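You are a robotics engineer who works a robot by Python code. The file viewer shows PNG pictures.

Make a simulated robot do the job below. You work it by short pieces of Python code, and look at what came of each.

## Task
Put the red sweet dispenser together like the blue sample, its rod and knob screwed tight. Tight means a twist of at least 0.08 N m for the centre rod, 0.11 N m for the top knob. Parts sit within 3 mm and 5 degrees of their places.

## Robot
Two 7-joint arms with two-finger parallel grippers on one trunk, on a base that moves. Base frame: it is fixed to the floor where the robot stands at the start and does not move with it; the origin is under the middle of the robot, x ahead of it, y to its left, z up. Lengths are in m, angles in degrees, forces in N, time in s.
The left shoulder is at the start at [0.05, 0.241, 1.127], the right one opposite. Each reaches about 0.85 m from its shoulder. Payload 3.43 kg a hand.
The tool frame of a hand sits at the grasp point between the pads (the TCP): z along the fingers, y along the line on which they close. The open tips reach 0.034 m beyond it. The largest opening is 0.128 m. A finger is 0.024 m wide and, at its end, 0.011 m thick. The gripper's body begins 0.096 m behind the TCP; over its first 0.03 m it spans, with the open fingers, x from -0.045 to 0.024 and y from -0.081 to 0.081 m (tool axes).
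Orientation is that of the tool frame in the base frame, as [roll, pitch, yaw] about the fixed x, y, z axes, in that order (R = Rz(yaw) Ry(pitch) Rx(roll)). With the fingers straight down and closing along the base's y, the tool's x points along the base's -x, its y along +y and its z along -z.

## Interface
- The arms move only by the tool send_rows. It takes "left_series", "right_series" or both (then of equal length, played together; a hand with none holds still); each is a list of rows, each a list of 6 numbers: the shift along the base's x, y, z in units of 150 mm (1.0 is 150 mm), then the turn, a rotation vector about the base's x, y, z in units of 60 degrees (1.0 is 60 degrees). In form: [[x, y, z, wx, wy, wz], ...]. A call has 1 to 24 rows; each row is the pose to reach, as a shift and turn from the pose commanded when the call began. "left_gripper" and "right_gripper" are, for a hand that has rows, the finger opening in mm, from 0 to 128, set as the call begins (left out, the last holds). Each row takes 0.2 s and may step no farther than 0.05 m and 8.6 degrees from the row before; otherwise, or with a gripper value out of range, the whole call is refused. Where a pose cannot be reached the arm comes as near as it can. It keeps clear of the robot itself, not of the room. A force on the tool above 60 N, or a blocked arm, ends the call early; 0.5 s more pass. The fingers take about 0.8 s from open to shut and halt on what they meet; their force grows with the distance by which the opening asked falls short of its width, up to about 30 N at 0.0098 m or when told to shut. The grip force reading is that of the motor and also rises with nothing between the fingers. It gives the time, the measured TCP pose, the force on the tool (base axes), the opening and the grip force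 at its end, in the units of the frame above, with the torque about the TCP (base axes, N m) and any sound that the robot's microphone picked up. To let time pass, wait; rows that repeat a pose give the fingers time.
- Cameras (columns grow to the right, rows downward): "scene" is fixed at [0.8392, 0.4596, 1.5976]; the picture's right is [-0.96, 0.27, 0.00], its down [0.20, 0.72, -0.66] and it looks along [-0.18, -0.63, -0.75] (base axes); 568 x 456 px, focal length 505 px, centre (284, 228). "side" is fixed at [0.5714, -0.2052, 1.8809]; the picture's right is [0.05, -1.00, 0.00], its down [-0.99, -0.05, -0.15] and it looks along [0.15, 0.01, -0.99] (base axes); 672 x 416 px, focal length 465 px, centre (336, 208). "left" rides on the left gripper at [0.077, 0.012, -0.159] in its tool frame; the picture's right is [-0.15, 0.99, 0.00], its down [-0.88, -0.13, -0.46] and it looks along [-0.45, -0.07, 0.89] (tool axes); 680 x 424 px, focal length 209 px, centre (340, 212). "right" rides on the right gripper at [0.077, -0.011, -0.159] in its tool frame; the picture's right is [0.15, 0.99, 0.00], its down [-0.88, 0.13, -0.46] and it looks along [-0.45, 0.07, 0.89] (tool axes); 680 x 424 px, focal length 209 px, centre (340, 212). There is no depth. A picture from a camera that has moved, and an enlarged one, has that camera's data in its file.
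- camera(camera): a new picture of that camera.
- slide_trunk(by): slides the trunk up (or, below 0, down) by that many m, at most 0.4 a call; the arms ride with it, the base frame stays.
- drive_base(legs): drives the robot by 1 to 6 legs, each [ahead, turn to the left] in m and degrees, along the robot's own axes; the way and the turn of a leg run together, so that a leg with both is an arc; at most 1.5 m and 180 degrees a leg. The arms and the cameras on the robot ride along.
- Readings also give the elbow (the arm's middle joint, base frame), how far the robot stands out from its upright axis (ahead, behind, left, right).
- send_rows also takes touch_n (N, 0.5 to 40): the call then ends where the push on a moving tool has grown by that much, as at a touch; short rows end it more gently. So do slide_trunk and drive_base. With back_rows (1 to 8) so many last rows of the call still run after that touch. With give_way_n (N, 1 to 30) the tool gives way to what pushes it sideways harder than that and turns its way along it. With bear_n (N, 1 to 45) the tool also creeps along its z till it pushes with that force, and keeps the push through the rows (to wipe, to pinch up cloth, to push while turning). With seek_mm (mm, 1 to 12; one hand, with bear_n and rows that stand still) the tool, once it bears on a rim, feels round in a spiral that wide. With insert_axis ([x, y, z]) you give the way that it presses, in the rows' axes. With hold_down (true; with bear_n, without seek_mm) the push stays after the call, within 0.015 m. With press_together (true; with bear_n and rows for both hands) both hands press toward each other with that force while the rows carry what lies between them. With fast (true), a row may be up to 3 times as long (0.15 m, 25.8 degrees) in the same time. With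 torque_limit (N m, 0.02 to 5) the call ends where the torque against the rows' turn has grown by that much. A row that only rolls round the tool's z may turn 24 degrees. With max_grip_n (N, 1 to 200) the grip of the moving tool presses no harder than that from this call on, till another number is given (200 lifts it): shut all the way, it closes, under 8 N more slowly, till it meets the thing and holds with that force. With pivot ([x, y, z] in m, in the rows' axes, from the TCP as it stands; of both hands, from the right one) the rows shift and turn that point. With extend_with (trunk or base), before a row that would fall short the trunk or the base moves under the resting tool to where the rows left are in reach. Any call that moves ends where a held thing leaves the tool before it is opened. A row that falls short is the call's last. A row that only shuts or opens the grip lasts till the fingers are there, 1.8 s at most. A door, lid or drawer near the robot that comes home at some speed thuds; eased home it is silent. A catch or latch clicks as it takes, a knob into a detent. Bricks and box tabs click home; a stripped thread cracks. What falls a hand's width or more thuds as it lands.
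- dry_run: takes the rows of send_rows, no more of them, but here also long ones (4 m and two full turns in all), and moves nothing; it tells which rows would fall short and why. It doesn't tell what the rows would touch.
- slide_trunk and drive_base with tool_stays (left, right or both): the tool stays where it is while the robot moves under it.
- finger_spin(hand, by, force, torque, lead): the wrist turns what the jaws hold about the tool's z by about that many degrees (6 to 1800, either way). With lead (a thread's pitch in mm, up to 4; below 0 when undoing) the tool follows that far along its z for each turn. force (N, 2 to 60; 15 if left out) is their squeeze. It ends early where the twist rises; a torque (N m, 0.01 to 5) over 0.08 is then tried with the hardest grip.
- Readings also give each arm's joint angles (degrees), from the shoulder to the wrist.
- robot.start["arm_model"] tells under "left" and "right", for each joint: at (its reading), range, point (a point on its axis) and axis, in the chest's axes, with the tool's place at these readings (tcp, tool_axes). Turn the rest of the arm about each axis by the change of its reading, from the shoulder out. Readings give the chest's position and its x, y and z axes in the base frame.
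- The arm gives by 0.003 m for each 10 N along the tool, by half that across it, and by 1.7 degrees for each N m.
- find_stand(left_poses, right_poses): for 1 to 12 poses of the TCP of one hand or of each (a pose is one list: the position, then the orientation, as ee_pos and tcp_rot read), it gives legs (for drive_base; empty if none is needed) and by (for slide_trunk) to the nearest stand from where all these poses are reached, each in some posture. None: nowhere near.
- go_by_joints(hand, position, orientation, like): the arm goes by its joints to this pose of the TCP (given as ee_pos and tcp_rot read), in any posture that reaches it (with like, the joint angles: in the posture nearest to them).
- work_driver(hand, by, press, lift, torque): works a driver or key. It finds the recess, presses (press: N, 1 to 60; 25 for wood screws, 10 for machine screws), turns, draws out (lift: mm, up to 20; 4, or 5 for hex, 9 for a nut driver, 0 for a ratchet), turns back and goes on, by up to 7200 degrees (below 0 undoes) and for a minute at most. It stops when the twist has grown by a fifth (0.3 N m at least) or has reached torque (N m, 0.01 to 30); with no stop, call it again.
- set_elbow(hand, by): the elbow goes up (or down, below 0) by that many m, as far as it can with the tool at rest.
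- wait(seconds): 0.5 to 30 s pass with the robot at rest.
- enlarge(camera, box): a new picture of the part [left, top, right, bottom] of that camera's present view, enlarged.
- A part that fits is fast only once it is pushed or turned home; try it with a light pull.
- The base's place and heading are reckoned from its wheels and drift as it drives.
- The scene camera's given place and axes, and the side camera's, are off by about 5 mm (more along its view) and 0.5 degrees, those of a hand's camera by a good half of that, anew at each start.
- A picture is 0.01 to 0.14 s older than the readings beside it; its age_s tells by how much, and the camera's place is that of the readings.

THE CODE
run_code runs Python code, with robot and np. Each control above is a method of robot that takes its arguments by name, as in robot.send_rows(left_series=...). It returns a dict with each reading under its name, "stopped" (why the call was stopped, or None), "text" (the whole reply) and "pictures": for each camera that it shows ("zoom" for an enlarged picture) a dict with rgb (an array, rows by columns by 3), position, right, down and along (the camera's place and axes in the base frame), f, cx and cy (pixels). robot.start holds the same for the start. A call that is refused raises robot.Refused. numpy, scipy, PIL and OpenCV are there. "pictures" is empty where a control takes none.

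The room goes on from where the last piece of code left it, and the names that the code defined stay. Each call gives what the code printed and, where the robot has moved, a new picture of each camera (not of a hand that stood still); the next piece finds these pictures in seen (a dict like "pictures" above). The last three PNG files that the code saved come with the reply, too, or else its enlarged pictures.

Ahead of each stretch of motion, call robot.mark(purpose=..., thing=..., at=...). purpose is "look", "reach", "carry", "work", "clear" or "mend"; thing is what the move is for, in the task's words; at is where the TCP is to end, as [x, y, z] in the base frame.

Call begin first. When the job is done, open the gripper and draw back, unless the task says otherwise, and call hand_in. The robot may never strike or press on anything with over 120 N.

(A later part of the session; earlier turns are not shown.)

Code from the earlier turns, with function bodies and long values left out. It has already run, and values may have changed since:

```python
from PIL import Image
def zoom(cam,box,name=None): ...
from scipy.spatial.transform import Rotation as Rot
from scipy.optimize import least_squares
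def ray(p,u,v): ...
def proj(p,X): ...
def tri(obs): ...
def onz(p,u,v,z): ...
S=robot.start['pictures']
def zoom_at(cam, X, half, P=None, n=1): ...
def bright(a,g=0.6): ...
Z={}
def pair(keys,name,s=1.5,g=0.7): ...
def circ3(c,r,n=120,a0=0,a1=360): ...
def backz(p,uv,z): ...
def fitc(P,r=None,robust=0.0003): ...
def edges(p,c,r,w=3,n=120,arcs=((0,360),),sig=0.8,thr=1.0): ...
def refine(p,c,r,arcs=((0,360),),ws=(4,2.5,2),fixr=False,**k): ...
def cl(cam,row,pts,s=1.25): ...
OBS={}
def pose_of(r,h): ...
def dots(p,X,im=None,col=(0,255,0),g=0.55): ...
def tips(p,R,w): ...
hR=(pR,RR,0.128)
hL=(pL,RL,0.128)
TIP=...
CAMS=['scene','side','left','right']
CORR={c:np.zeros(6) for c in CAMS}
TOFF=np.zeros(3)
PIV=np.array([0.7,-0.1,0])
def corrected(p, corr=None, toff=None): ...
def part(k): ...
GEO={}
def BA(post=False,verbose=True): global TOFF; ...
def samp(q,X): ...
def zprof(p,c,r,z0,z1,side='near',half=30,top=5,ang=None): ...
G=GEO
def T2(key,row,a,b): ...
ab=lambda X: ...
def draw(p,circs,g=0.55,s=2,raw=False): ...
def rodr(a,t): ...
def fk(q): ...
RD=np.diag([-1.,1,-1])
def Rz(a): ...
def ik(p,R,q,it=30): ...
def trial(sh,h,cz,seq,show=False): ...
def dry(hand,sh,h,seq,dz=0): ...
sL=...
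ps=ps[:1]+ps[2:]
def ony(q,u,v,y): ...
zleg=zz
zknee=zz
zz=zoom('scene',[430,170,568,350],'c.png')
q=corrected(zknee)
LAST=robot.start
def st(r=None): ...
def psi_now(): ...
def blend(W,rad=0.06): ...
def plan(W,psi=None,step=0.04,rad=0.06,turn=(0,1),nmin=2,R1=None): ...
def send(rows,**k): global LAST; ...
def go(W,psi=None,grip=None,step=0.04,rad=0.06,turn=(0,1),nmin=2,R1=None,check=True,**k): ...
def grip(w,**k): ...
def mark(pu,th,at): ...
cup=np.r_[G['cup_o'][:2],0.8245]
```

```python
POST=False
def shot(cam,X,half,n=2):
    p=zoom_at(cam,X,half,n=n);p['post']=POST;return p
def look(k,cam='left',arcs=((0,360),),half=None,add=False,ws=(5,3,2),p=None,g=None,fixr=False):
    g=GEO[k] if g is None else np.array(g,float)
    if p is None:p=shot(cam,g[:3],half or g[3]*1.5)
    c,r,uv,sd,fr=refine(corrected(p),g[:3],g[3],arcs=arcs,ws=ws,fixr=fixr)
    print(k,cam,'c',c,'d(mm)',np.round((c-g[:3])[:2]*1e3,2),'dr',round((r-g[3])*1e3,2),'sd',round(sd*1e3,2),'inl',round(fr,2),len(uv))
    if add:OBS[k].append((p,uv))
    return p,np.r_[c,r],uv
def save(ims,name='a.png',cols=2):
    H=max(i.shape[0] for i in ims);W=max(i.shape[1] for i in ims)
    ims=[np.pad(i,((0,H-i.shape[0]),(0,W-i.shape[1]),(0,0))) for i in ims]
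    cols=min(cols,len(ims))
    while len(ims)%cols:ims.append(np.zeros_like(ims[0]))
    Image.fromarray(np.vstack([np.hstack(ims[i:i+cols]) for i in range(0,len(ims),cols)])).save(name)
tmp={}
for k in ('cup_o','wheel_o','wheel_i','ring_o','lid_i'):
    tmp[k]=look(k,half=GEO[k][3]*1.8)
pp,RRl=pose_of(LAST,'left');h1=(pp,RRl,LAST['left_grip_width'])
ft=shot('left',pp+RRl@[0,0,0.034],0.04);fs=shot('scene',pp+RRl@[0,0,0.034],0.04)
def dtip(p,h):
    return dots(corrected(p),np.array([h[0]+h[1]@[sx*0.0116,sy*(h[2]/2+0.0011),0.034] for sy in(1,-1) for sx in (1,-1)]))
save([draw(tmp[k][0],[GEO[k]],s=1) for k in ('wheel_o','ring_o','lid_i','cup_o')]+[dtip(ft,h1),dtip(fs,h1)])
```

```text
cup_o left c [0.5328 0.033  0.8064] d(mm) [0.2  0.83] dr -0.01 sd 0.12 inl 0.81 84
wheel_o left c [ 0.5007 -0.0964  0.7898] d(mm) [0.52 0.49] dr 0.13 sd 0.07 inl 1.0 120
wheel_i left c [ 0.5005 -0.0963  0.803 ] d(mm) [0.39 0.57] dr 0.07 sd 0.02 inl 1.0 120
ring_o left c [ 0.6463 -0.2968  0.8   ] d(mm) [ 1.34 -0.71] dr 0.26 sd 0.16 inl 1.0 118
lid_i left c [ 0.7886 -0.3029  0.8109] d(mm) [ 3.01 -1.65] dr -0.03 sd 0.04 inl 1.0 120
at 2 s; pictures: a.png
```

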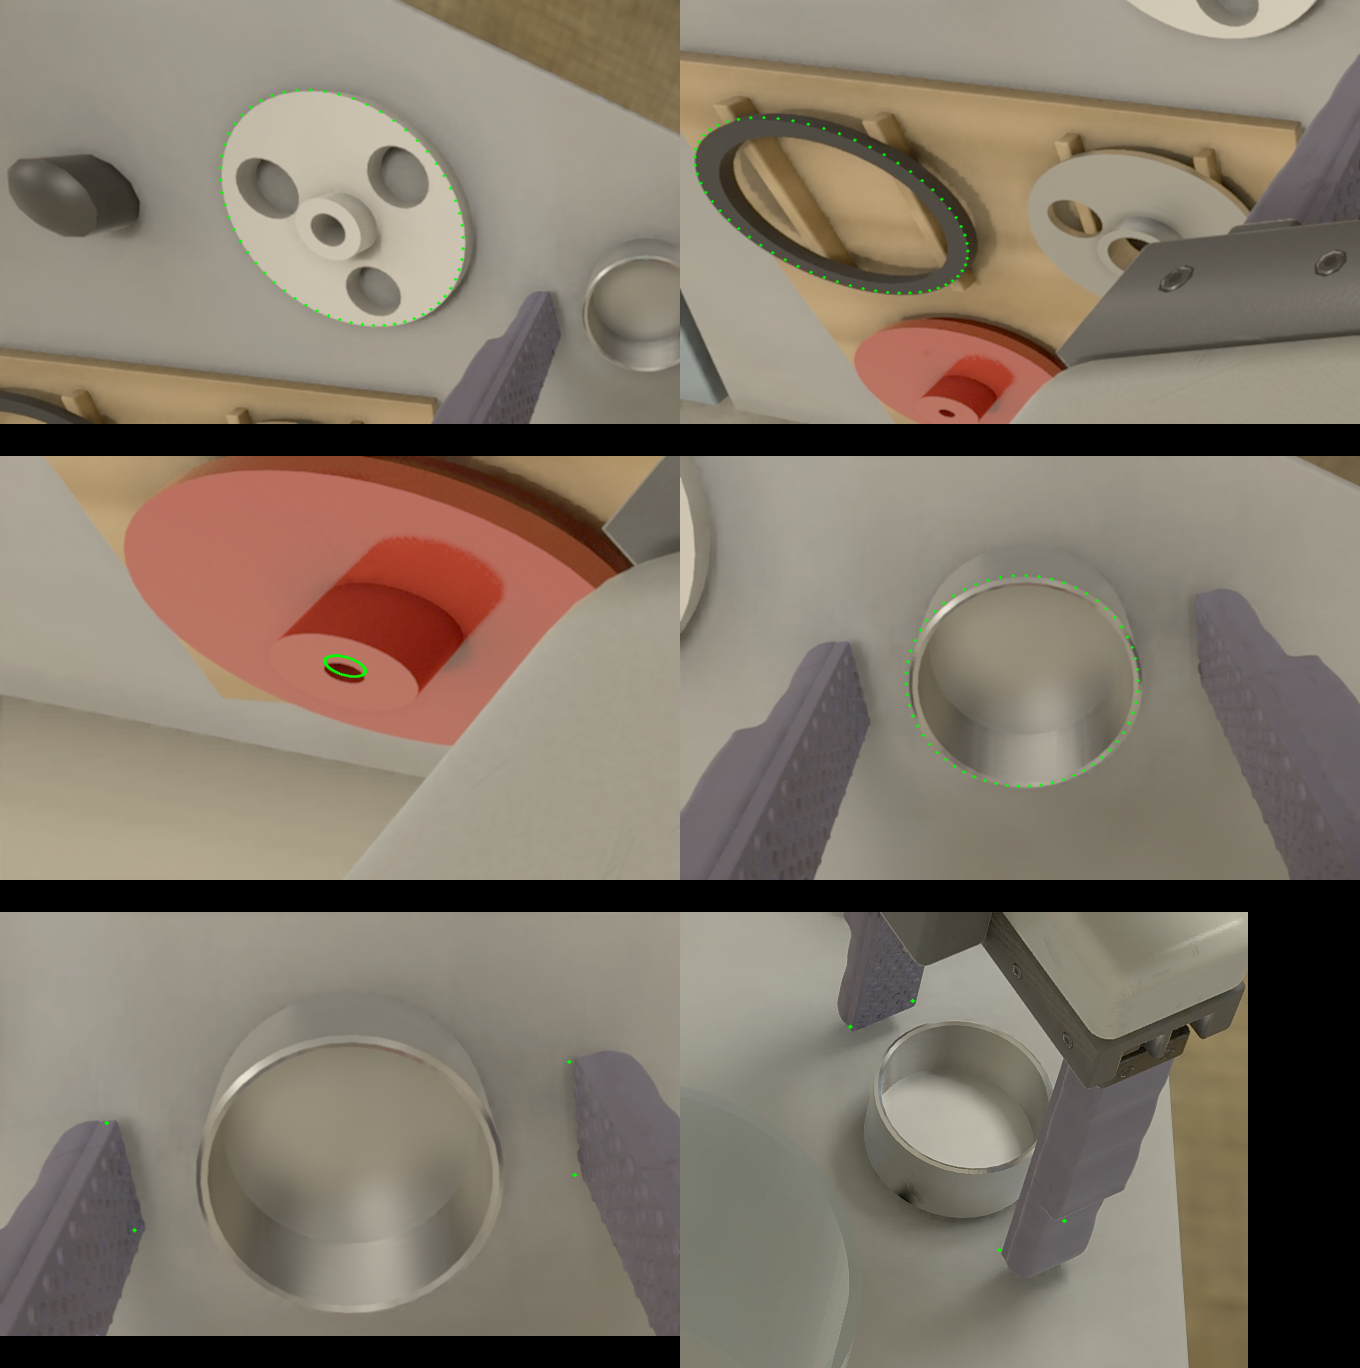

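```python
for p,h in ((S['left'],hL),(ft,h1)):
    print(h[1].T@(p['position']-h[0]),h[1].T@p['along'],h[1].T@p['right'])
for k in ('wheel_o','wheel_i','ring_o','lid_i'):OBS[k].append((tmp[k][0],tmp[k][2]))
TIP+=[(ft,h1,1,-1,(117,1121.5-912)),(ft,h1,-1,-1,(145,1228-912)),(ft,h1,1,1,(573,1059-912)),(ft,h1,-1,1,(579,1173-912))]
TIP+=[(fs,h1,-1,-1,(850-680,1031-912)),(fs,h1,1,-1,(914-680,1005-912)),(fs,h1,-1,1,(1000-680,1251-912))]
BA()
```

```text
[ 0.0774  0.0109 -0.1598] [-0.4509 -0.0671  0.8901] [-0.1487  0.9889 -0.0008]
[ 0.0776  0.0122 -0.1582] [-0.4523 -0.0658  0.8896] [-0.1473  0.9891 -0.0017]
  cup_o side None 0.25
  tip right None [ 0.3  -0.02]
  tip right None [-0.04 -0.14]
  tip right None [-0.06 -0.07]
  tip right None [-0.15  0.19]
  tip left None [ 1.09 -0.61]
  tip left None [ 1.02 -0.84]
  tip left None [0.49 0.11]
  tip left None [0.31 0.08]
  tip scene None [0.11 0.46]
  tip scene None [0.14 0.51]
  tip scene None [-0.1   0.11]
  tip scene None [-0.13 -0.28]
  tip scene None [-0.19 -0.22]
  tip scene None [-0.11 -0.19]
  tip left False [-0.77  0.01]
  tip left False [-0.95  0.1 ]
  tip left False [-0.25  0.36]
  tip left False [-0.41  0.12]
  tip scene False [ 0.32 -0.57]
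  tip scene False [-0.09 -0.57]
  tip scene False [-0.15  0.16]
cost 87.96256765374582 tip [0.0116 0.034  0.0009] toff [0. 0. 0.] [0. 0. 0.]
scene [ 6.9131 -1.1017 -3.2941] [-0.3816 -0.3569 -0.4846]
side [-2.4771 -2.0803  3.7006] [ 0.1171 -0.0194 -0.5883]
left [-2.1258 -4.4272 -3.5066] [-0.1317  0.2215 -0.4748]
right [-1.7691 -1.0656 -5.7773] [-0.1619  0.0786 -0.1628]
stir_o [ 0.4208 -0.274   0.7946  0.0116] [0.2 0.3 0.5 0. ]
stir_i [ 0.4208 -0.274   0.7947  0.0067] [0.2 0.3 0.5 0. ]
plate_o [ 0.6601 -0.1564  0.7994  0.0548] [0.2 0.2 0.5 0.1]
plate_ci [ 0.6601 -0.1564  0.808   0.0135] [0.2 0.2 0.5 0.1]
plate_co [ 0.6601 -0.1564  0.8079  0.018 ] [0.2 0.2 0.5 0.1]
plate_h [ 0.6451 -0.1869  0.7994  0.0124] [0.2 0.3 0.5 0.1]
ring_o [ 0.6452 -0.2954  0.8015  0.0548] [0.2 0.3 0.5 0.1]
ring_i [ 0.6452 -0.2954  0.8016  0.0457] [0.2 0.3 0.5 0.1]
lid_o [ 0.7856 -0.3003  0.8008  0.0581] [0.3 0.3 0.5 0.1]
lid_h [ 0.7856 -0.3003  0.8128  0.016 ] [0.3 0.3 0.5 0.1]
lid_i [ 0.7856 -0.3003  0.813   0.0043] [0.3 0.3 0.5 0.1]
base_o [ 0.9433 -0.0072  0.909   0.0659] [0.4 0.3 0.5 0.1]
base_i [ 0.9433 -0.0072  0.9091  0.0559] [0.4 0.3 0.5 0.1]
tray_o [0.8432 0.0304 0.7938 0.033 ] [0.3 0.3 0.5 0.1]
tray_i [0.8432 0.0304 0.7938 0.0284] [0.3 0.3 0.5 0.1]
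cup_o [0.5328 0.032  0.8075 0.0273] [0.2 0.2 0.5 0.1]
tube_o [0.6693 0.1139 0.9104 0.0548] [0.2 0.2 0.5 0.1]
blid_o [0.9185 0.1972 1.0368 0.0579] [0.4 0.4 0.5 0.1]
wheel_h [ 0.5005 -0.0968  0.804   0.0125] [0.1 0.2 0.5 0.1]
wheel_o [ 0.5005 -0.0968  0.791   0.0496] [0.1 0.2 0.5 0.1]
wheel_i [ 0.5005 -0.0968  0.804   0.0067] [0.1 0.2 0.5 0. ]
at 2 s; pictures: none, as the robot has not moved
```

```python
def orth(M):
    u,_,vt=np.linalg.svd(M);return u@vt
def camM(p):return orth(np.c_[p['right'],p['down'],p['along']])
MOUNT={'left':((hL[1].T@(S['left']['position']-hL[0])+h1[1].T@(ft['position']-h1[0]))/2,orth(hL[1].T@camM(S['left'])+h1[1].T@camM(ft))),
       'right':(hR[1].T@(S['right']['position']-hR[0]),hR[1].T@camM(S['right']))}
STN={'L0':dict(p=hL[0],R=hL[1],post=False,d=np.zeros(6),cp=S['left']),'R0':dict(p=hR[0],R=hR[1],post=False,d=np.zeros(6),cp=S['right']),'L1':dict(p=h1[0],R=h1[1],post=False,d=np.zeros(6),cp=ft)}
for k in OBS:
    for p,uv in OBS[k]:
        if p['cam']=='right':p['stn']='R0'
        if p['cam']=='left':p['stn']='L1' if 'post' in p else 'L0'
T_=[]
for p,h,sx,sy,uv in TIP:
    s_='R0' if h is hR else 'L0' if h is hL else 'L1'
    if p['cam'] in('left','right'):p['stn']=s_
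    T_.append((p,s_,0.128 if s_!='L1' else 0.085,sx,sy,uv))
TIP=T_
def rv2(v):
    t=np.linalg.norm(v);return np.eye(3) if t<1e-12 else rodr(v/t,t)
def towork(pos,M,t):
    R=rodr([0,0,1],t[2]);return R@(pos-PIV)+PIV+[t[0],t[1],0],R@M
def stpose(s,ds=None,t=None):
    a=STN[s];d=a['d'] if ds is None or s not in ds else ds[s];pos,M=a['p']+d[:3],rv2(d[3:])@a['R']
    return (pos,M) if a['post'] else towork(pos,M,TOFF if t is None else t)
def corrected(p,corr=None,toff=None,ds=None):
    x=(CORR if corr is None else corr)[p['cam']]; t=TOFF if toff is None else toff
    if p['cam'] in('scene','side'):
        if 'M' not in p:p['M']=camM(p)
        pos,M=towork(np.array(p['position']),p['M'],t)
    else:
        tp,tR=stpose(p['stn'],ds,t);pos,M=tp+tR@MOUNT[p['cam']][0],tR@MOUNT[p['cam']][1]
    pos=pos+M@x[:3];M=M@rv2(x[3:])
    q=dict(p);q.update(position=pos,right=M[:,0],down=M[:,1],along=M[:,2]);return q
def station():
    s='t%.2f'%LAST['clock']
    if s not in STN:
        p,R=pose_of(LAST,'left');STN[s]=dict(p=p,R=R,post=POST,d=np.zeros(6),cp=robot.camera(camera='left')['pictures']['left'])
        STN[s]['cp'].update(cam='left',stn=s)
    return s
def shot(cam,X,half,n=2):
    s=station();P=corrected(STN[s]['cp']) if cam=='left' else corrected(S[cam])
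    p=zoom_at(cam,X,half,P=P,n=n);p['stn']=s;return p
TP=np.array([0.0116,0.034,0.0009])
def BA(post=False,verbose=True):
    global TOFF,TP
    keys=list(OBS);axis=lambda k:(k if k=='plate_h' else part(k));ax=sorted({axis(k) for k in keys})
    sts=sorted({p['stn'] for k in keys for p,uv in OBS[k] if p['cam'] in('left','right')}|{a[1] for a in TIP})
    x0=[np.concatenate([CORR[c] for c in CAMS]),TOFF,TP]
    for a in ax: x0.append(GEO[[k for k in keys if axis(k)==a][0]][:2])
    for k in keys: x0.append(GEO[k][2:])
    n0=30;n1=n0+2*len(ax);n2=n1+2*len(keys)
    x0=np.concatenate(x0+[STN[s]['d'] for s in sts])
    def un(x):
        corr={c:x[6*i:6*i+6] for i,c in enumerate(CAMS)}
        g={k:np.r_[x[n0+2*ax.index(axis(k)):n0+2*ax.index(axis(k))+2],x[n1+2*i:n1+2*i+2]] for i,k in enumerate(keys)}
        return corr,x[24:27],x[27:30],g,{s:x[n2+6*i:n2+6*i+6] for i,s in enumerate(sts)}
    def f(x,show=False):
        corr,t,tp,g,ds=un(x);res=[]
        for c in CAMS:
            s=np.array([.004,.004,.007,.007,.007,.007]) if c in('scene','side') else np.array([.0025,.0025,.004,.004,.004,.004])
            res.append(corr[c]/s)
        for s in sts:res.append(ds[s]/np.array([.0005]*3+[.001]*3))
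        res.append(t/(np.array([.01,.01,.02]) if post else 1e-5));res.append((tp-[0.0115,0.034,0.0005])/[.0005,.0003,.0006])
        for k in keys:
            for p,uv in OBS[k]:
                uv=uv[::max(1,len(uv)//16)]
                P=backz(corrected(p,corr,t,ds),uv,g[k][2]);e=np.hypot(P[:,0]-g[k][0],P[:,1]-g[k][1])-g[k][3]
                res.append(e/0.00015*np.sqrt(3/len(uv)))
                if show and np.sqrt((e**2).mean())>0.00025: print(' ',k,p['cam'],p.get('stn'),round(np.sqrt((e**2).mean())*1e3,2))
        for p,s,w,sx,sy,uv in TIP:
            pp,R=stpose(s,ds,t);X=pp+R@[sx*tp[0],sy*(w/2+tp[2]),tp[1]]
            q=corrected(p,corr,t,ds);e=(proj(q,X)[0]-uv)*((X-q['position'])@q['along'])/q['f']
            res.append(e/0.00025)
            if show and np.abs(e).max()>0.0003:print('  tip',p['cam'],s,np.round(e*1e3,2))
        return np.concatenate(res)
    s=least_squares(f,x0,x_scale=1e-3,loss='soft_l1',f_scale=2,max_nfev=12)
    corr,t,tp,g,ds=un(s.x);CORR.update(corr);GEO.update(g);TOFF=t;TP=tp
    for k in sts:STN[k]['d']=ds[k]
    sd=un(np.sqrt(np.diag(np.linalg.inv(s.jac.T@s.jac))))
    f(s.x,True);print('cost',s.cost,'tip',tp,'toff',t,sd[1])
    for c in CAMS:print(c,np.round(corr[c][:3]*1e3,2),np.round(np.degrees(corr[c][3:]),2))
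    for k in sts:
        a=STN[k];m=MOUNT['right' if k=='R0' else 'left'];print(k,np.round(ds[k][:3]*1e3,2),np.round(np.degrees(ds[k][3:]),2),'cam-derived',np.round((a['cp']['position']-a['R']@m[0]-a['p'])*1e3,2))
    for k in keys:
        if verbose or k.endswith('_o'):print(k,g[k],np.round(sd[3][k]*1e3,1))
BA(verbose=False)
```

```text
cup_o side None 0.26
  tip left L0 [-0.11  0.42]
  tip scene L1 [0.42 0.14]
  tip scene L1 [0.02 0.35]
cost 52.59708954492569 tip [0.0116 0.034  0.0007] toff [ 0. -0. -0.] [0. 0. 0.]
scene [ 3.89 -2.14 -1.52] [-0.42 -0.15 -0.39]
side [-1.19 -1.84  5.24] [ 0.07 -0.05 -0.35]
left [-1.21 -4.14 -2.17] [ 0.    0.01 -0.3 ]
right [-1.65 -1.18 -5.04] [-0.18  0.05 -0.05]
L0 [ 0.65 -0.42  0.48] [-0.09 -0.02  0.01] cam-derived [ 0.11 -0.61  0.78]
L1 [-0.09 -0.1  -0.22] [0.04 0.02 0.05] cam-derived [-0.21  0.58 -0.79]
R0 [-0.48  0.53 -0.23] [ 0.01 -0.01 -0.02] cam-derived [0. 0. 0.]
stir_o [ 0.42   -0.2734  0.795   0.0115] [0.4 0.6 0.6 0. ]
plate_o [ 0.6593 -0.157   0.7993  0.0547] [0.5 0.5 0.6 0.1]
ring_o [ 0.6439 -0.2958  0.8013  0.0547] [0.6 0.6 0.6 0.1]
lid_o [ 0.7841 -0.3013  0.8002  0.0579] [0.7 0.7 0.7 0.1]
base_o [ 0.9429 -0.0092  0.9083  0.0659] [0.8 0.6 0.7 0.1]
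tray_o [0.8429 0.0289 0.7935 0.0329] [0.7 0.6 0.7 0.1]
cup_o [0.5328 0.0317 0.8077 0.0273] [0.4 0.4 0.6 0.1]
tube_o [0.6696 0.1128 0.9103 0.0547] [0.5 0.5 0.6 0.1]
blid_o [0.919  0.195  1.0362 0.0579] [0.9 0.7 0.7 0.1]
wheel_o [ 0.5001 -0.0969  0.7912  0.0494] [0.4 0.4 0.6 0.1]
at 2 s; pictures: none, as the robot has not moved
```

```python
grip(0,max_grip_n=15)
assert 0.048<LAST['left_grip_width']<0.058
mark('carry','cup',[0.843,0.029,0.831])
go([cup+[0,0,0.09],[0.42,0.20,1.02]],psi=29,turn=(0.1,1))
LAST=robot.drive_base(legs=[[0,12],[0.215,0],[0,-62]]);st();print(LAST['text']);POST=True
```

```text
t 4.5 pos [0.5323 0.0322 0.8242] psi,tiltY,tiltX [ 9.9   0.06 -0.21] F [-0.5, 0.7, -0.6] M [-0.04, 0.02, -0.01] w 0.0536 gf 14.6 stop None
   q [89.7, 9.2, -102.4, 67.5, -85.3, 78.3, -112.4] elbow [0.3608, 0.2707, 1.1189] chest [0.0009, 0.0007, 1.1257]
    {'left_mean force': [0.11, -0.16, 0.05], 'right_mean force': [-0.17, 0.04, 0.05], "left joints allow a turn about the tool's z of": [60.0, -280.0]}
t 7.2 pos [0.4184 0.1996 1.0197] psi,tiltY,tiltX [29.2  -0.2   0.46] F [0.4, -0.2, -1.8] M [0.01, -0.01, 0.03] w 0.0536 gf 14.3 stop None
   q [111.8, 46.3, -93.4, 107.7, -72.1, 97.5, -88.7] elbow [0.2631, 0.4517, 1.2131] chest [0.0003, 0.0, 1.1271]
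    {"left joints allow a turn about the tool's z of": [80.0, -280.0]}
t 12.4 pos [ 0.6372 -0.1415  1.0191] psi,tiltY,tiltX [-20.4   -0.03   0.09] F [0.3, -0.7, -0.7] M [-0.01, 0.0, 0.02] w 0.0536 gf 14.2 stop None
   q [111.6, 46.2, -93.1, 107.6, -72.0, 97.5, -89.1] elbow [0.7251, 0.1424, 1.2107] chest [0.2131, 0.0469, 1.1283]
clock: 12.4
left_ee_pos: [0.6372, -0.1415, 1.0191]
left_tcp_rot: [179.9, 0.0, 159.6]
left_force: [0.3, -0.7, -0.7]
left_moment: [-0.01, 0.0, 0.02]
left_grip_width: 0.0536
left_grip_force: 14.2
left_joint angles: [111.6, 46.2, -93.1, 107.6, -72.0, 97.5, -89.1]
left_elbow: [0.7251, 0.1424, 1.2107]
right_ee_pos: [0.2365, -0.3252, 1.1112]
right_tcp_rot: [-179.9, 0.1, 130.8]
right_force: [0.6, -0.7, -0.2]
right_moment: [0.01, -0.01, 0.02]
right_grip_width: 0.1282
right_grip_force: 0.0
right_joint angles: [-10.5, 133.0, 44.8, 122.4, -39.8, 87.6, -127.0]
right_elbow: [-0.0669, -0.3339, 1.3414]
trunk travel left (down, up): [-0.299, 0.102]
robot x, y, heading: [0.2174, 0.0442, -49.1]
stands out: [0.471, 0.28, 0.513, 0.529]
chest position: [0.2131, 0.0469, 1.1283]
chest axes: [[0.6542, -0.7564, 0.0], [0.7564, 0.6542, -0.0002], [0.0002, 0.0002, 1.0]]
at 12 s; pictures: scene, right, left, side
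```

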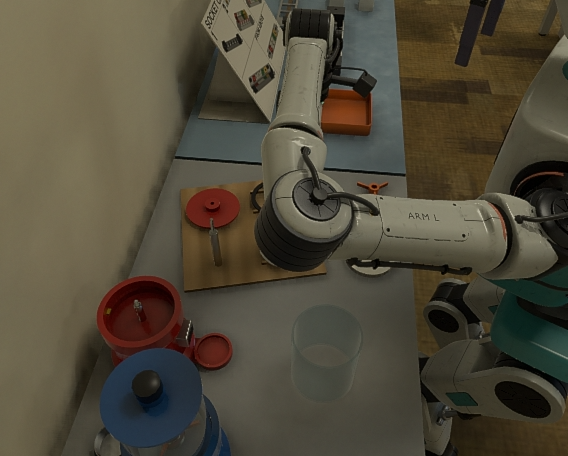

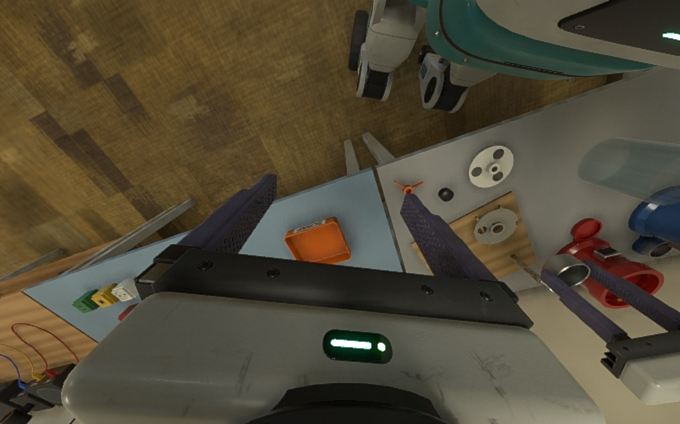

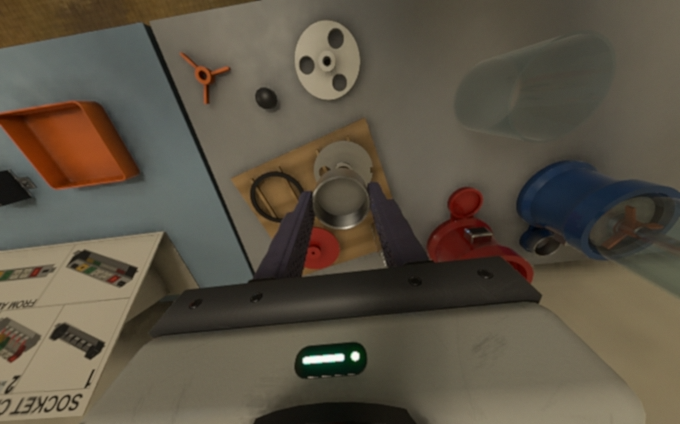

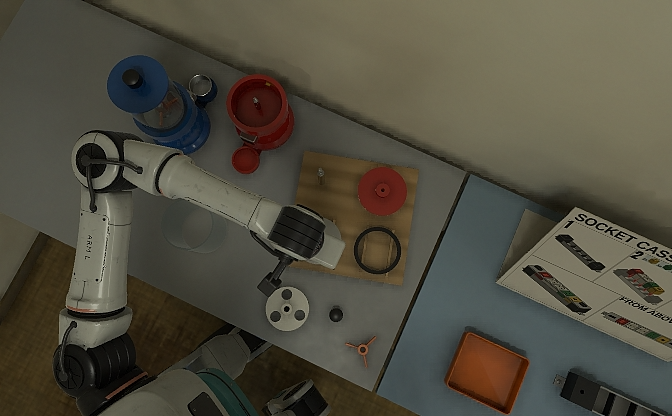

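```python
s=station();q=corrected(STN[s]['cp'])
tmp={}
for k,uv in (('wheel_i',(327,61)),('stir_i',(203,75)),('tray_o',(465,203)),('lid_i',(313,253))):
    X=onz(q,*uv,GEO[k][2]);print(k,X-GEO[k][:3]);tmp[k]=look(k,g=np.r_[X,GEO[k][3]],half=0.06,ws=(7,3,2))
    print('   ->',np.round((tmp[k][1]-GEO[k])*1e3,1))
zb=shot('left',[0.919,0.195,0.92],0.09)
save([draw(tmp[k][0],[tmp[k][1]],s=1) for k in tmp]);Image.fromarray(draw(zb,[],s=2)).save('b.png')
```

```text
wheel_i [0.0042 0.0052 0.    ]
wheel_i left c [ 0.5044 -0.0919  0.8042] d(mm) [ 0.07 -0.23] dr -0.05 sd 0.04 inl 1.0 120
   -> [ 4.3  4.9  0.  -0. ]
stir_i [0.0066 0.0053 0.    ]
stir_i left c [ 0.4267 -0.2688  0.7951] d(mm) [ 0.16 -0.62] dr -0.03 sd 0.04 inl 1.0 120
   -> [ 6.7  4.6  0.  -0. ]
tray_o [-0.0024  0.0063  0.    ]
tray_o left c [0.8403 0.0346 0.7935] d(mm) [-0.25 -0.52] dr -0.74 sd 0.26 inl 0.82 55
   -> [-2.7  5.7  0.  -0.7]
lid_i [0.0046 0.0088 0.    ]
lid_i left c [ 0.7894 -0.292   0.8124] d(mm) [0.75 0.53] dr -0.13 sd 0.03 inl 1.0 120
   -> [ 5.3  9.3  0.  -0.1]
at 12 s; pictures: a.png, b.png
```

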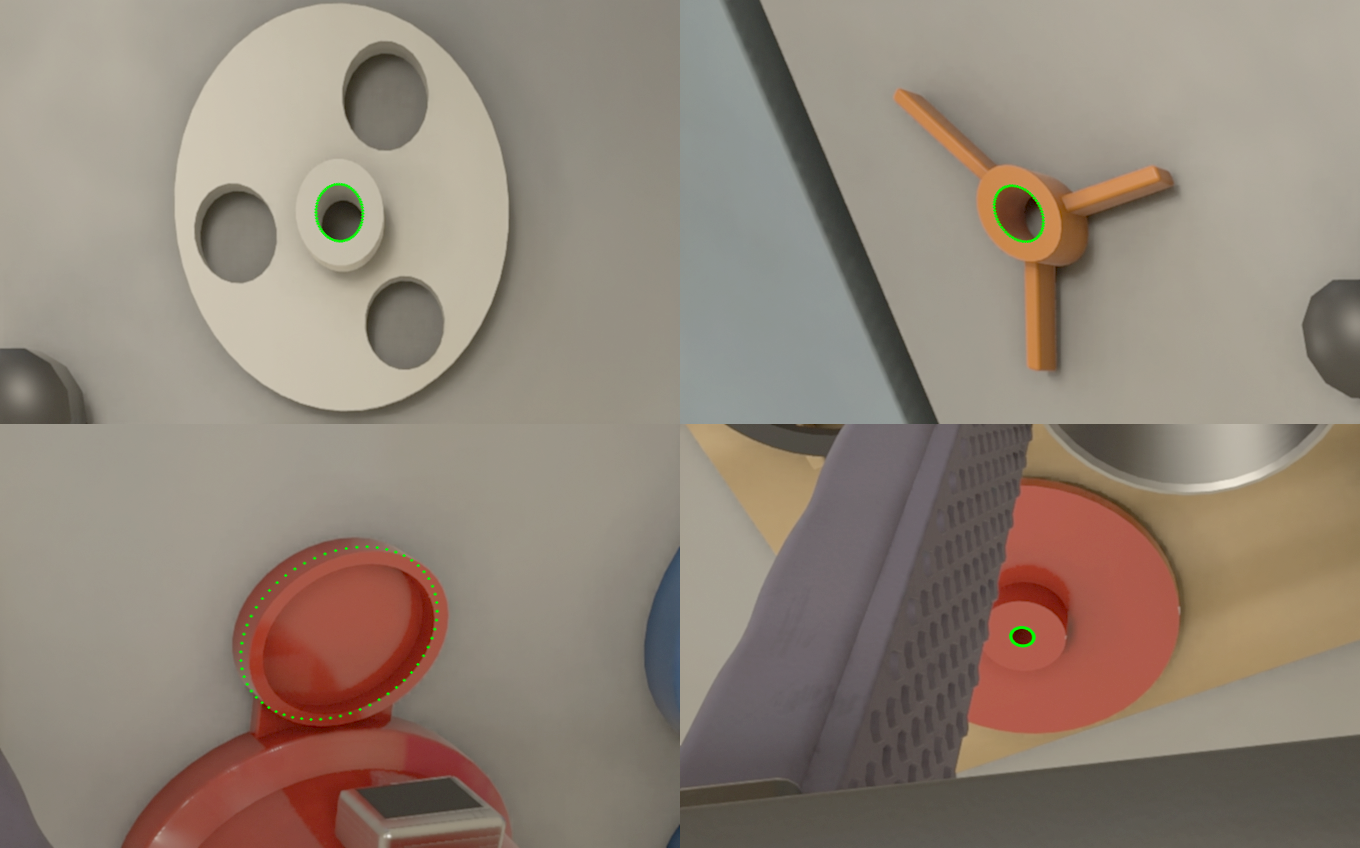

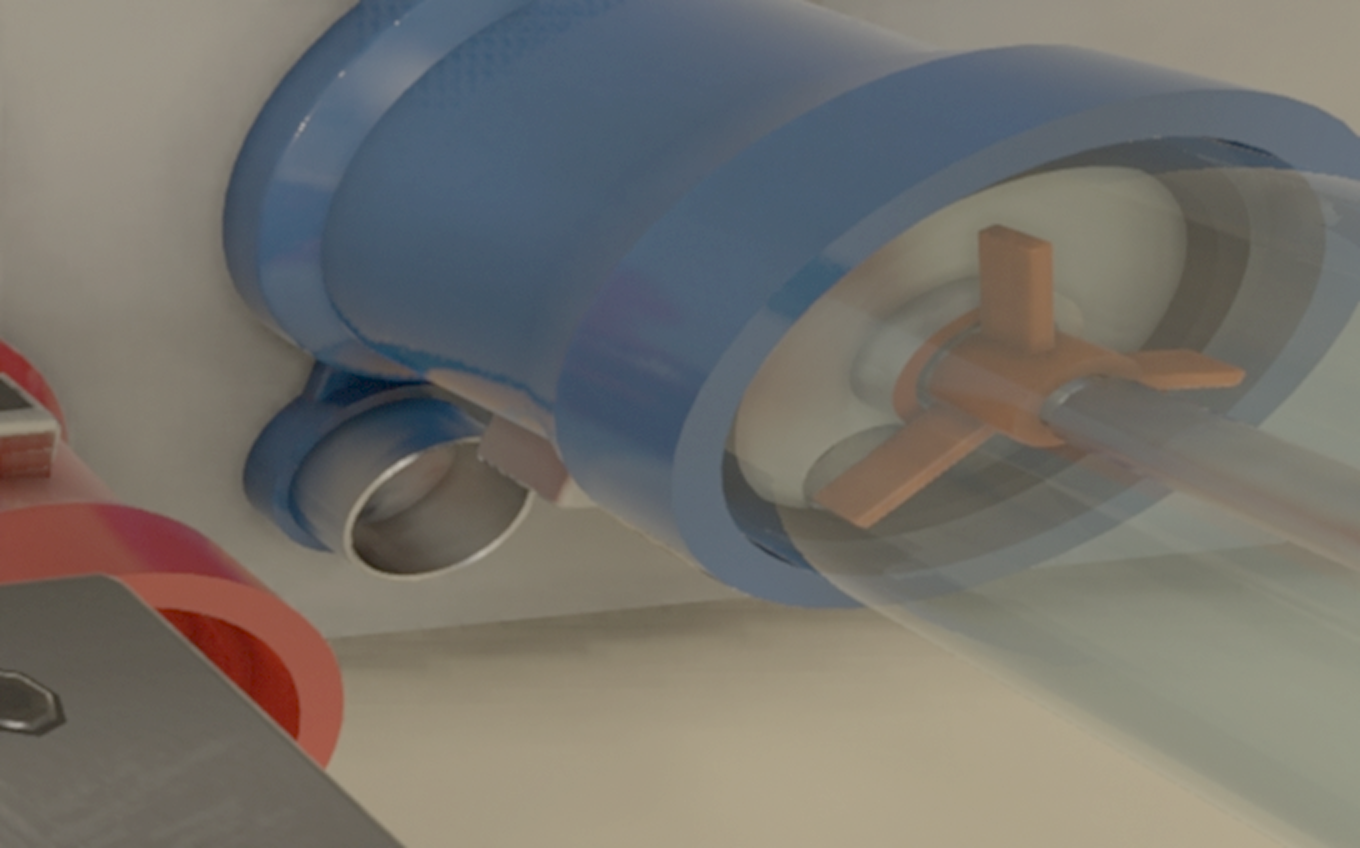

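```python
for k in ('wheel_i','stir_i','lid_i'):OBS[k].append((tmp[k][0],tmp[k][2]))
TOFF=np.array([0.004,0.007,0.012])
for k in GEO:GEO[k][:3]=towork(GEO[k][:3],np.eye(3),TOFF)[0]
BA(True,False)
a=look('tray_i',p=tmp['tray_o'][0],ws=(4,2,1.5));b=look('wheel_o',p=tmp['wheel_i'][0],add=True)
s=station();tp_,tR_=stpose(s)
c=look('cupheld',g=np.r_[tp_+[0,0,0.8077-0.8245],0.0273]);print('cup in tool',tR_.T@(c[1][:3]-tp_))
save([draw(a[0],[a[1]],s=1),draw(c[0],[c[1]],s=1)])
q=corrected(tmp['tray_o'][0])
sp=tri([(q,502,817-424),(corrected(Z['tray','scene']),*cl('scene',1,[(197,826)])[0])]);print('spout corner',sp,(sp[0]-GEO['base_o'][:3])@Rz(160)[:,0])
```

```text
cup_o side None 0.26
  tip left L0 [-0.14  0.41]
  tip scene L1 [0.4  0.17]
  tip scene L1 [0.01 0.42]
cost 56.89282315523819 tip [0.0116 0.034  0.0007] toff [0.0042 0.0073 0.0119] [0.0007 0.0008 0.0014]
scene [ 3.72 -2.02 -1.19] [-0.42 -0.14 -0.41]
side [-0.94 -2.    5.7 ] [ 0.05 -0.06 -0.35]
left [-1.27 -4.13 -2.32] [ 0.    0.03 -0.29]
right [-1.63 -1.05 -5.11] [-0.14  0.04 -0.05]
L0 [ 0.63 -0.49  0.19] [-0.08 -0.01  0.01] cam-derived [ 0.11 -0.61  0.78]
L1 [-0.13 -0.05 -0.55] [0.06 0.04 0.05] cam-derived [-0.21  0.58 -0.79]
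R0 [-0.39  0.57 -0.47] [ 0.01 -0.   -0.02] cam-derived [0. 0. 0.]
t12.40 [-0.01 -0.02  1.04] [-0.02 -0.01 -0.  ] cam-derived [-1.9  -0.17  1.96]
stir_o [ 0.4262 -0.2695  0.7946  0.0115] [0.7 0.7 0.6 0. ]
plate_o [ 0.664  -0.1501  0.7989  0.0547] [0.6 0.6 0.6 0.1]
ring_o [ 0.6503 -0.2891  0.8008  0.0547] [0.6 0.6 0.6 0.1]
lid_o [ 0.7906 -0.2929  0.7997  0.0579] [0.7 0.7 0.7 0.1]
base_o [0.9459 0.001  0.9078 0.0659] [0.8 0.8 0.7 0.1]
tray_o [0.8455 0.0379 0.793  0.0329] [0.8 0.8 0.7 0.1]
cup_o [0.5354 0.037  0.8074 0.0273] [0.7 0.7 0.6 0.1]
tube_o [0.6712 0.1197 0.91   0.0547] [0.8 0.7 0.6 0.1]
blid_o [0.9197 0.2049 1.0358 0.0579] [1.  1.  0.7 0.1]
wheel_o [ 0.5042 -0.0919  0.7908  0.0495] [0.6 0.6 0.6 0.1]
tray_i left c [0.8451 0.0376 0.7931] d(mm) [-0.38 -0.28] dr -0.07 sd 0.06 inl 1.0 120
wheel_o left c [ 0.5043 -0.0919  0.7908] d(mm) [ 0.1  -0.01] dr 0.04 sd 0.04 inl 1.0 118
cupheld left c [ 0.6363 -0.1415  1.0033] d(mm) [-0.87 -0.01] dr -0.38 sd 0.12 inl 0.77 73
cup in tool [ 0.0008 -0.0003  0.0168]
spout corner (array([0.8823, 0.0423, 0.8561]), [np.float64(9.943862638616152e-05), np.float64(9.943862638595541e-05)]) 0.0738785051476527
at 12 s; pictures: a.png
```

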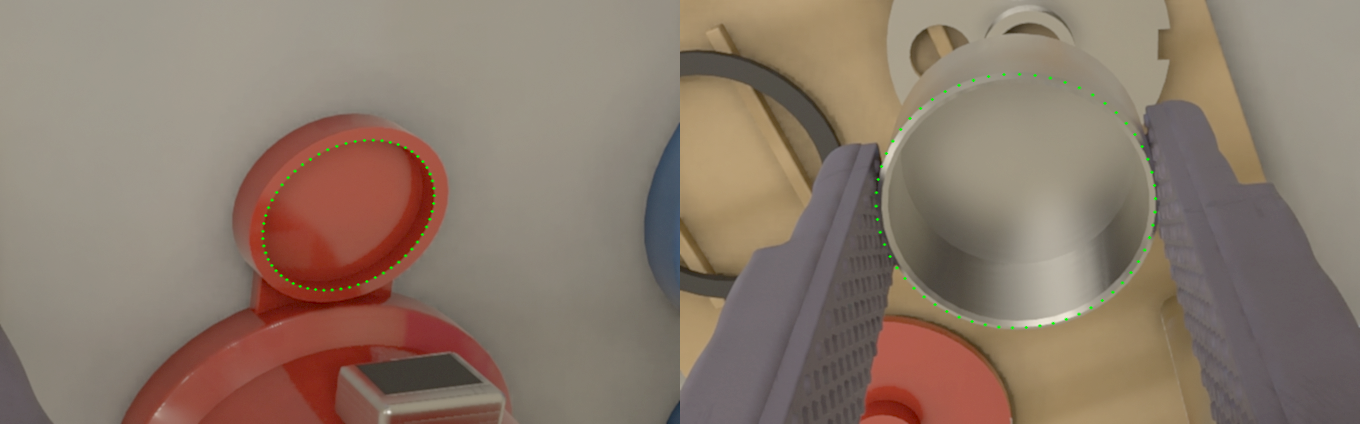

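```python
OBS['tray_i'].append((a[0],a[2]))
tr=np.r_[GEO['tray_i'][:2],0]
mark('carry','cup',tr+[0,0,0.8305])
go([tr+[-0.016,0.002,0.93],tr+[0,0,0.8425]],psi=-20,rad=0.07)
a=look('tray_o',half=0.05,arcs=((100,220),),fixr=True,ws=(4,2))
s=station();tp_,tR_=stpose(s)
fs=shot('scene',tr+[0,0,0.80],0.04);fd=shot('side',tr+[0,0,0.80],0.04)
cs=[GEO['tray_i'],np.r_[tp_+tR_@[0,0,0.0445],0.0273],np.r_[tp_+tR_@[0,0,0.017],0.0273]]
save([draw(a[0],cs+[GEO['tray_o']],s=1),draw(fs,cs,s=1),draw(fd,cs,s=1)])
```

```text
t 15.1 pos [0.8437 0.0395 0.8432] psi,tiltY,tiltX [-19.9   -0.32  -0.01] F [0.2, -0.4, 0.0] M [0.01, -0.01, -0.03] w 0.0536 gf 14.4 stop None
   q [93.8, 78.6, -103.0, 96.0, -90.5, 80.6, -133.3] elbow [0.7064, 0.2986, 1.129] chest [0.2139, 0.0458, 1.1286]
    {"left joints allow a turn about the tool's z of": [30.0, -300.0]}
tray_o left c [0.8454 0.0379 0.793 ] d(mm) [-0.09  0.04] dr 0.0 sd 0.15 inl 0.73 8
at 15 s; pictures: scene, left, side, a.png
```

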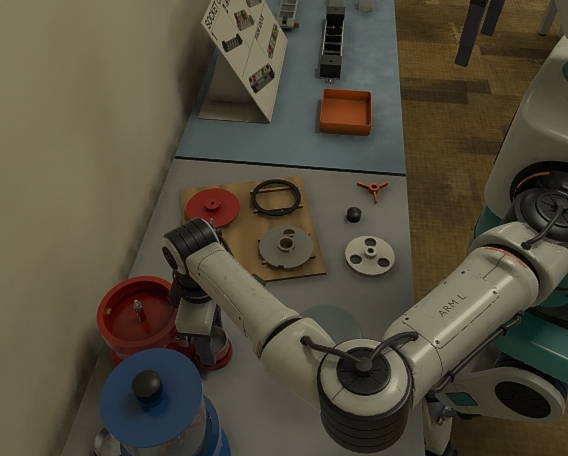

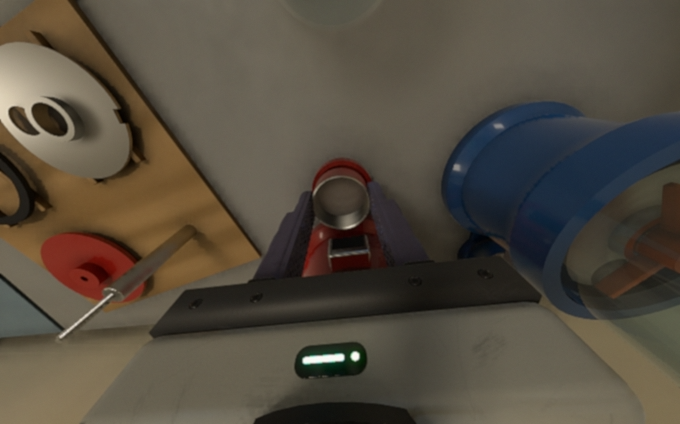

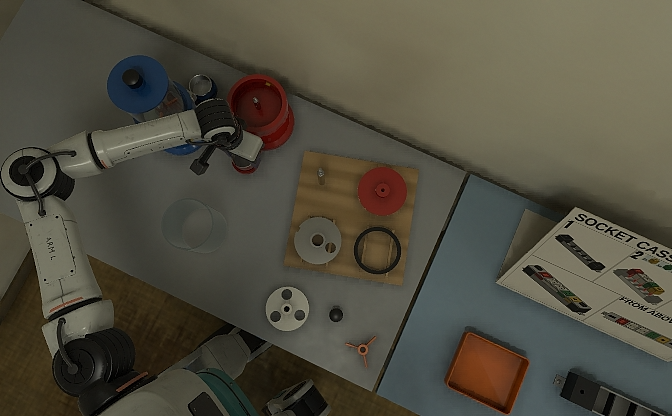

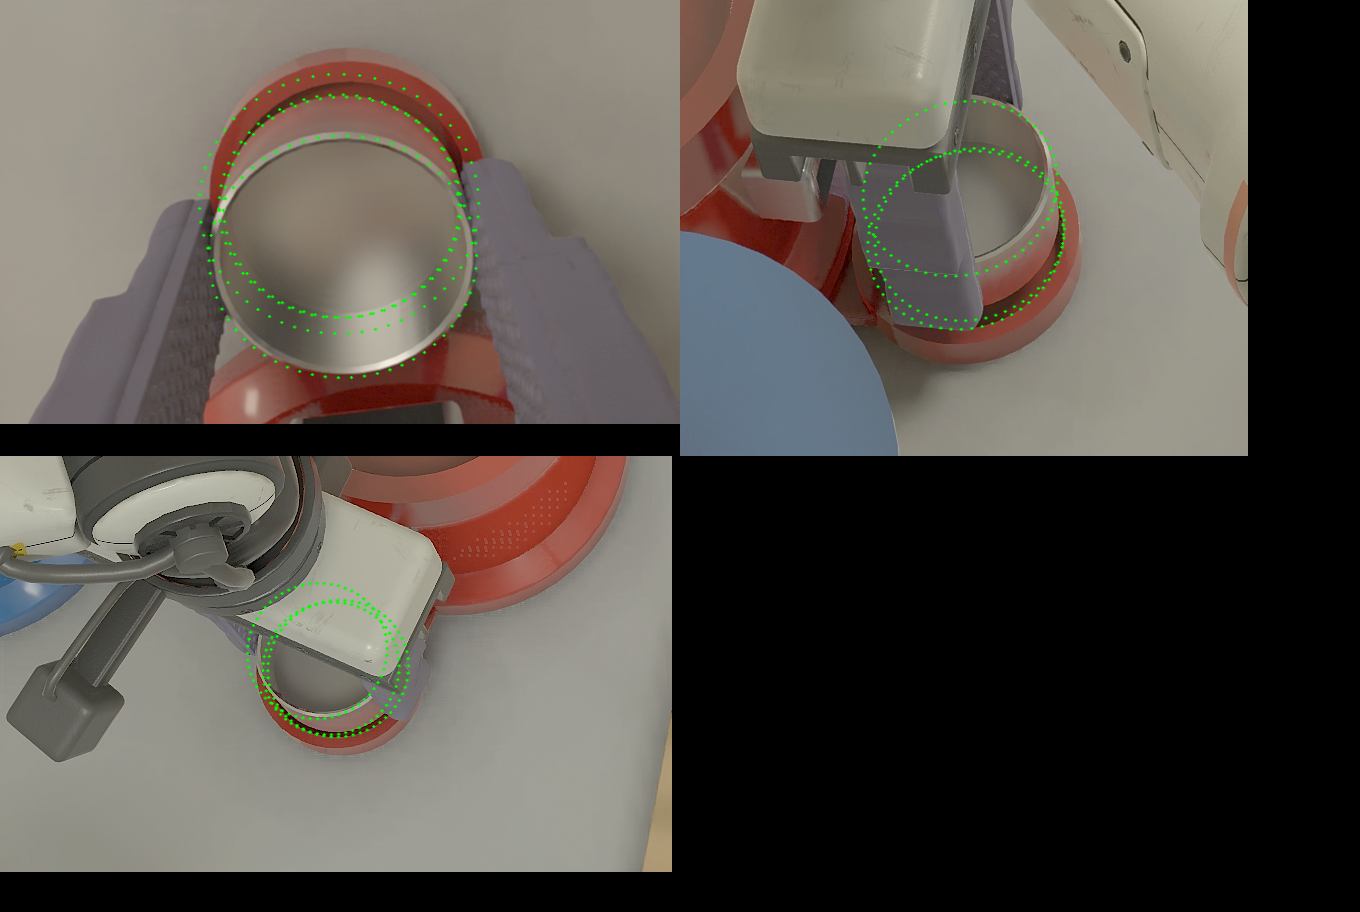

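```python
def camder(s):
    a=STN[s];M=camM(a['cp'])@MOUNT['left'][1].T;p=a['cp']['position']-M@MOUNT['left'][0]
    return np.r_[p-a['p'],Rot.from_matrix(M@a['R'].T).as_rotvec()]
for k in STN:
    if k!='R0':d=camder(k);print(k,np.round(d[:3]*1e3,2),np.round(np.degrees(d[3:]),2))
def locate(obs,sp=0.0015,sr=0.0015):
    s=obs[0][1]['stn']
    def f(d):
        res=[d/np.array([sp]*3+[sr]*3)]
        for k,p,uv in obs:
            g=GEO[k] if isinstance(k,str) else k
            P=backz(corrected(p,ds={s:d}),uv,g[2]);res.append((np.hypot(P[:,0]-g[0],P[:,1]-g[1])-g[3])/0.00015*np.sqrt(3/len(uv)))
        return np.concatenate(res)
    r=least_squares(f,STN[s]['d'],x_scale=1e-3);STN[s]['d']=r.x
    print('station',s,np.round(r.x[:3]*1e3,2),np.round(np.degrees(r.x[3:]),2),'cost',round(r.cost,1),'sd',np.round(np.sqrt(np.diag(np.linalg.inv(r.jac.T@r.jac)))[:3]*1e3,2),'true',stpose(s)[0])
q=corrected(a[0]);x,e=fitc(backz(q,np.array([(210,185),(345,61),(478,155),(255,97)],float),GEO['tray_o'][2]),r=GEO['tray_o'][3])
a=look('tray_o',p=a[0],g=[x[0],x[1],GEO['tray_o'][2],GEO['tray_o'][3]],arcs=((95,225),),fixr=True,ws=(3,2));print(a[1]-GEO['tray_o'])
b=look('plate_ci',half=0.05,ws=(8,5,3,2));c=look('lid_i',half=0.05,ws=(8,5,3,2));d=look('plate_h',p=b[0],ws=(8,5,3,2))
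save([draw(x[0],[x[1]],s=1) for x in (a,b,c,d)])
```

```text
L0 [-0.01 -0.73  0.73] [-0.02  0.04 -0.04]
L1 [-0.11  0.71 -0.74] [ 0.03 -0.04  0.04]
t12.40 [-1.54 -0.18  2.12] [-0.07 -0.1   0.14]
t15.10 [ 0.53 -2.82  0.  ] [-0.01  0.06  0.13]
tray_o left c [0.8441 0.0412 0.793 ] d(mm) [-0.05 -0.29] dr 0.0 sd 0.09 inl 1.0 43
[-0.0014  0.0033  0.      0.    ]
plate_ci left c [ 0.663  -0.1493  0.8074] d(mm) [-1.01  0.79] dr 1.05 sd 0.23 inl 0.94 48
lid_i left c [ 0.7897 -0.2884  0.8119] d(mm) [-0.85  4.51] dr -0.03 sd 0.04 inl 1.0 120
plate_h left c [ 0.6491 -0.1763  0.7989] d(mm) [-0.26  4.41] dr -0.14 sd 0.09 inl 0.99 88
at 15 s; pictures: a.png
```

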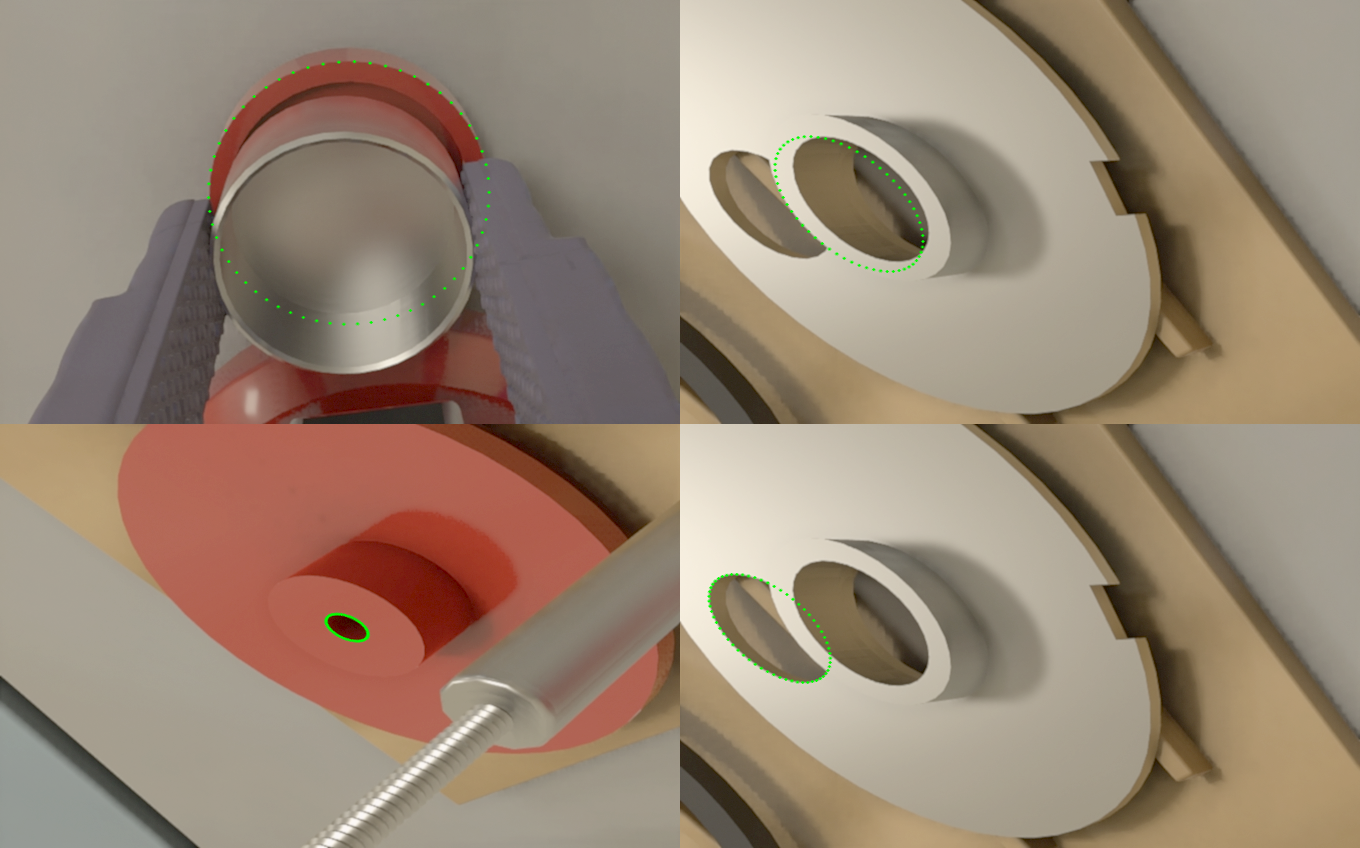

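```python
def rebase(k):
    a_=STN[k];M=camM(a_['cp'])@MOUNT['left'][1].T
    a_.setdefault('read',(a_['p'],a_['R']));a_['p']=a_['cp']['position']-M@MOUNT['left'][0];a_['R']=M;a_['d']=np.zeros(6)
for k in STN:
    if k!='R0':rebase(k)
def station():
    s='t%.2f'%LAST['clock']
    if s not in STN:
        p,R=pose_of(LAST,'left');STN[s]=dict(p=p,R=R,post=POST,d=np.zeros(6),cp=robot.camera(camera='left')['pictures']['left'])
        STN[s]['cp'].update(cam='left',stn=s);rebase(s)
    return s
for k,x in (('tray_o',a),('lid_i',c),('plate_h',d)):OBS[k].append((x[0],x[2]))
b=look('plate_ci',p=b[0],g=GEO['plate_ci']+[-0.0003,0.0044,0,0],add=True)
BA(True,False)
```

```text
plate_ci left c [ 0.6632 -0.145   0.8074] d(mm) [-0.56  0.68] dr 0.3 sd 0.23 inl 0.89 48
  plate_ci scene None 0.87
  plate_ci left t15.10 1.81
  plate_h scene None 0.42
  plate_h left t15.10 0.42
  lid_i left t15.10 0.3
  tray_o left t15.10 0.34
  cup_o side None 0.27
  tip left L0 [-0.14  0.39]
  tip scene L0 [-0.07 -0.33]
  tip scene L1 [0.47 0.13]
  tip scene L1 [0.09 0.47]
cost 255.71126040017015 tip [0.0116 0.034  0.0009] toff [0.0027 0.0078 0.0139] [0.0007 0.0006 0.0011]
scene [ 3.13 -1.77 -2.99] [-0.41 -0.13 -0.44]
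side [-1.66 -3.19  3.69] [ 0.02  0.   -0.37]
left [-1.39 -3.59 -2.71] [ 0.14  0.05 -0.29]
right [-1.62 -0.85 -5.64] [-0.1   0.03 -0.05]
L0 [ 0.76  0.47 -0.03] [-0.09 -0.09  0.05] cam-derived [0. 0. 0.]
L1 [-0.09 -0.63 -0.09] [ 0.01 -0.03  0.01] cam-derived [0. 0. 0.]
R0 [-0.6   0.1  -0.02] [ 0.    0.   -0.02] cam-derived [0. 0. 0.]
t12.40 [ 0.35  0.18 -0.79] [-0.01 -0.02 -0.03] cam-derived [0. 0. 0.]
t15.10 [-0.35 -0.2   1.12] [0.18 0.17 0.02] cam-derived [0. 0. 0.]
stir_o [ 0.4249 -0.2702  0.7943  0.0116] [0.6 0.6 0.6 0. ]
plate_o [ 0.6629 -0.15    0.7985  0.0548] [0.5 0.4 0.6 0.1]
ring_o [ 0.6496 -0.2894  0.8004  0.0548] [0.5 0.5 0.6 0.1]
lid_o [ 0.7902 -0.2929  0.7992  0.0581] [0.5 0.5 0.6 0.1]
base_o [0.9452 0.0021 0.9075 0.066 ] [0.5 0.5 0.6 0.1]
tray_o [0.8444 0.0387 0.7925 0.033 ] [0.5 0.4 0.6 0.1]
cup_o [0.5336 0.0372 0.807  0.0274] [0.5 0.5 0.6 0.1]
tube_o [0.6697 0.1205 0.9098 0.0548] [0.5 0.5 0.5 0.1]
blid_o [0.9185 0.2064 1.0357 0.058 ] [0.7 0.6 0.6 0.1]
wheel_o [ 0.5027 -0.092   0.7904  0.0496] [0.5 0.5 0.5 0.1]
at 15 s; pictures: none, as the robot has not moved
```

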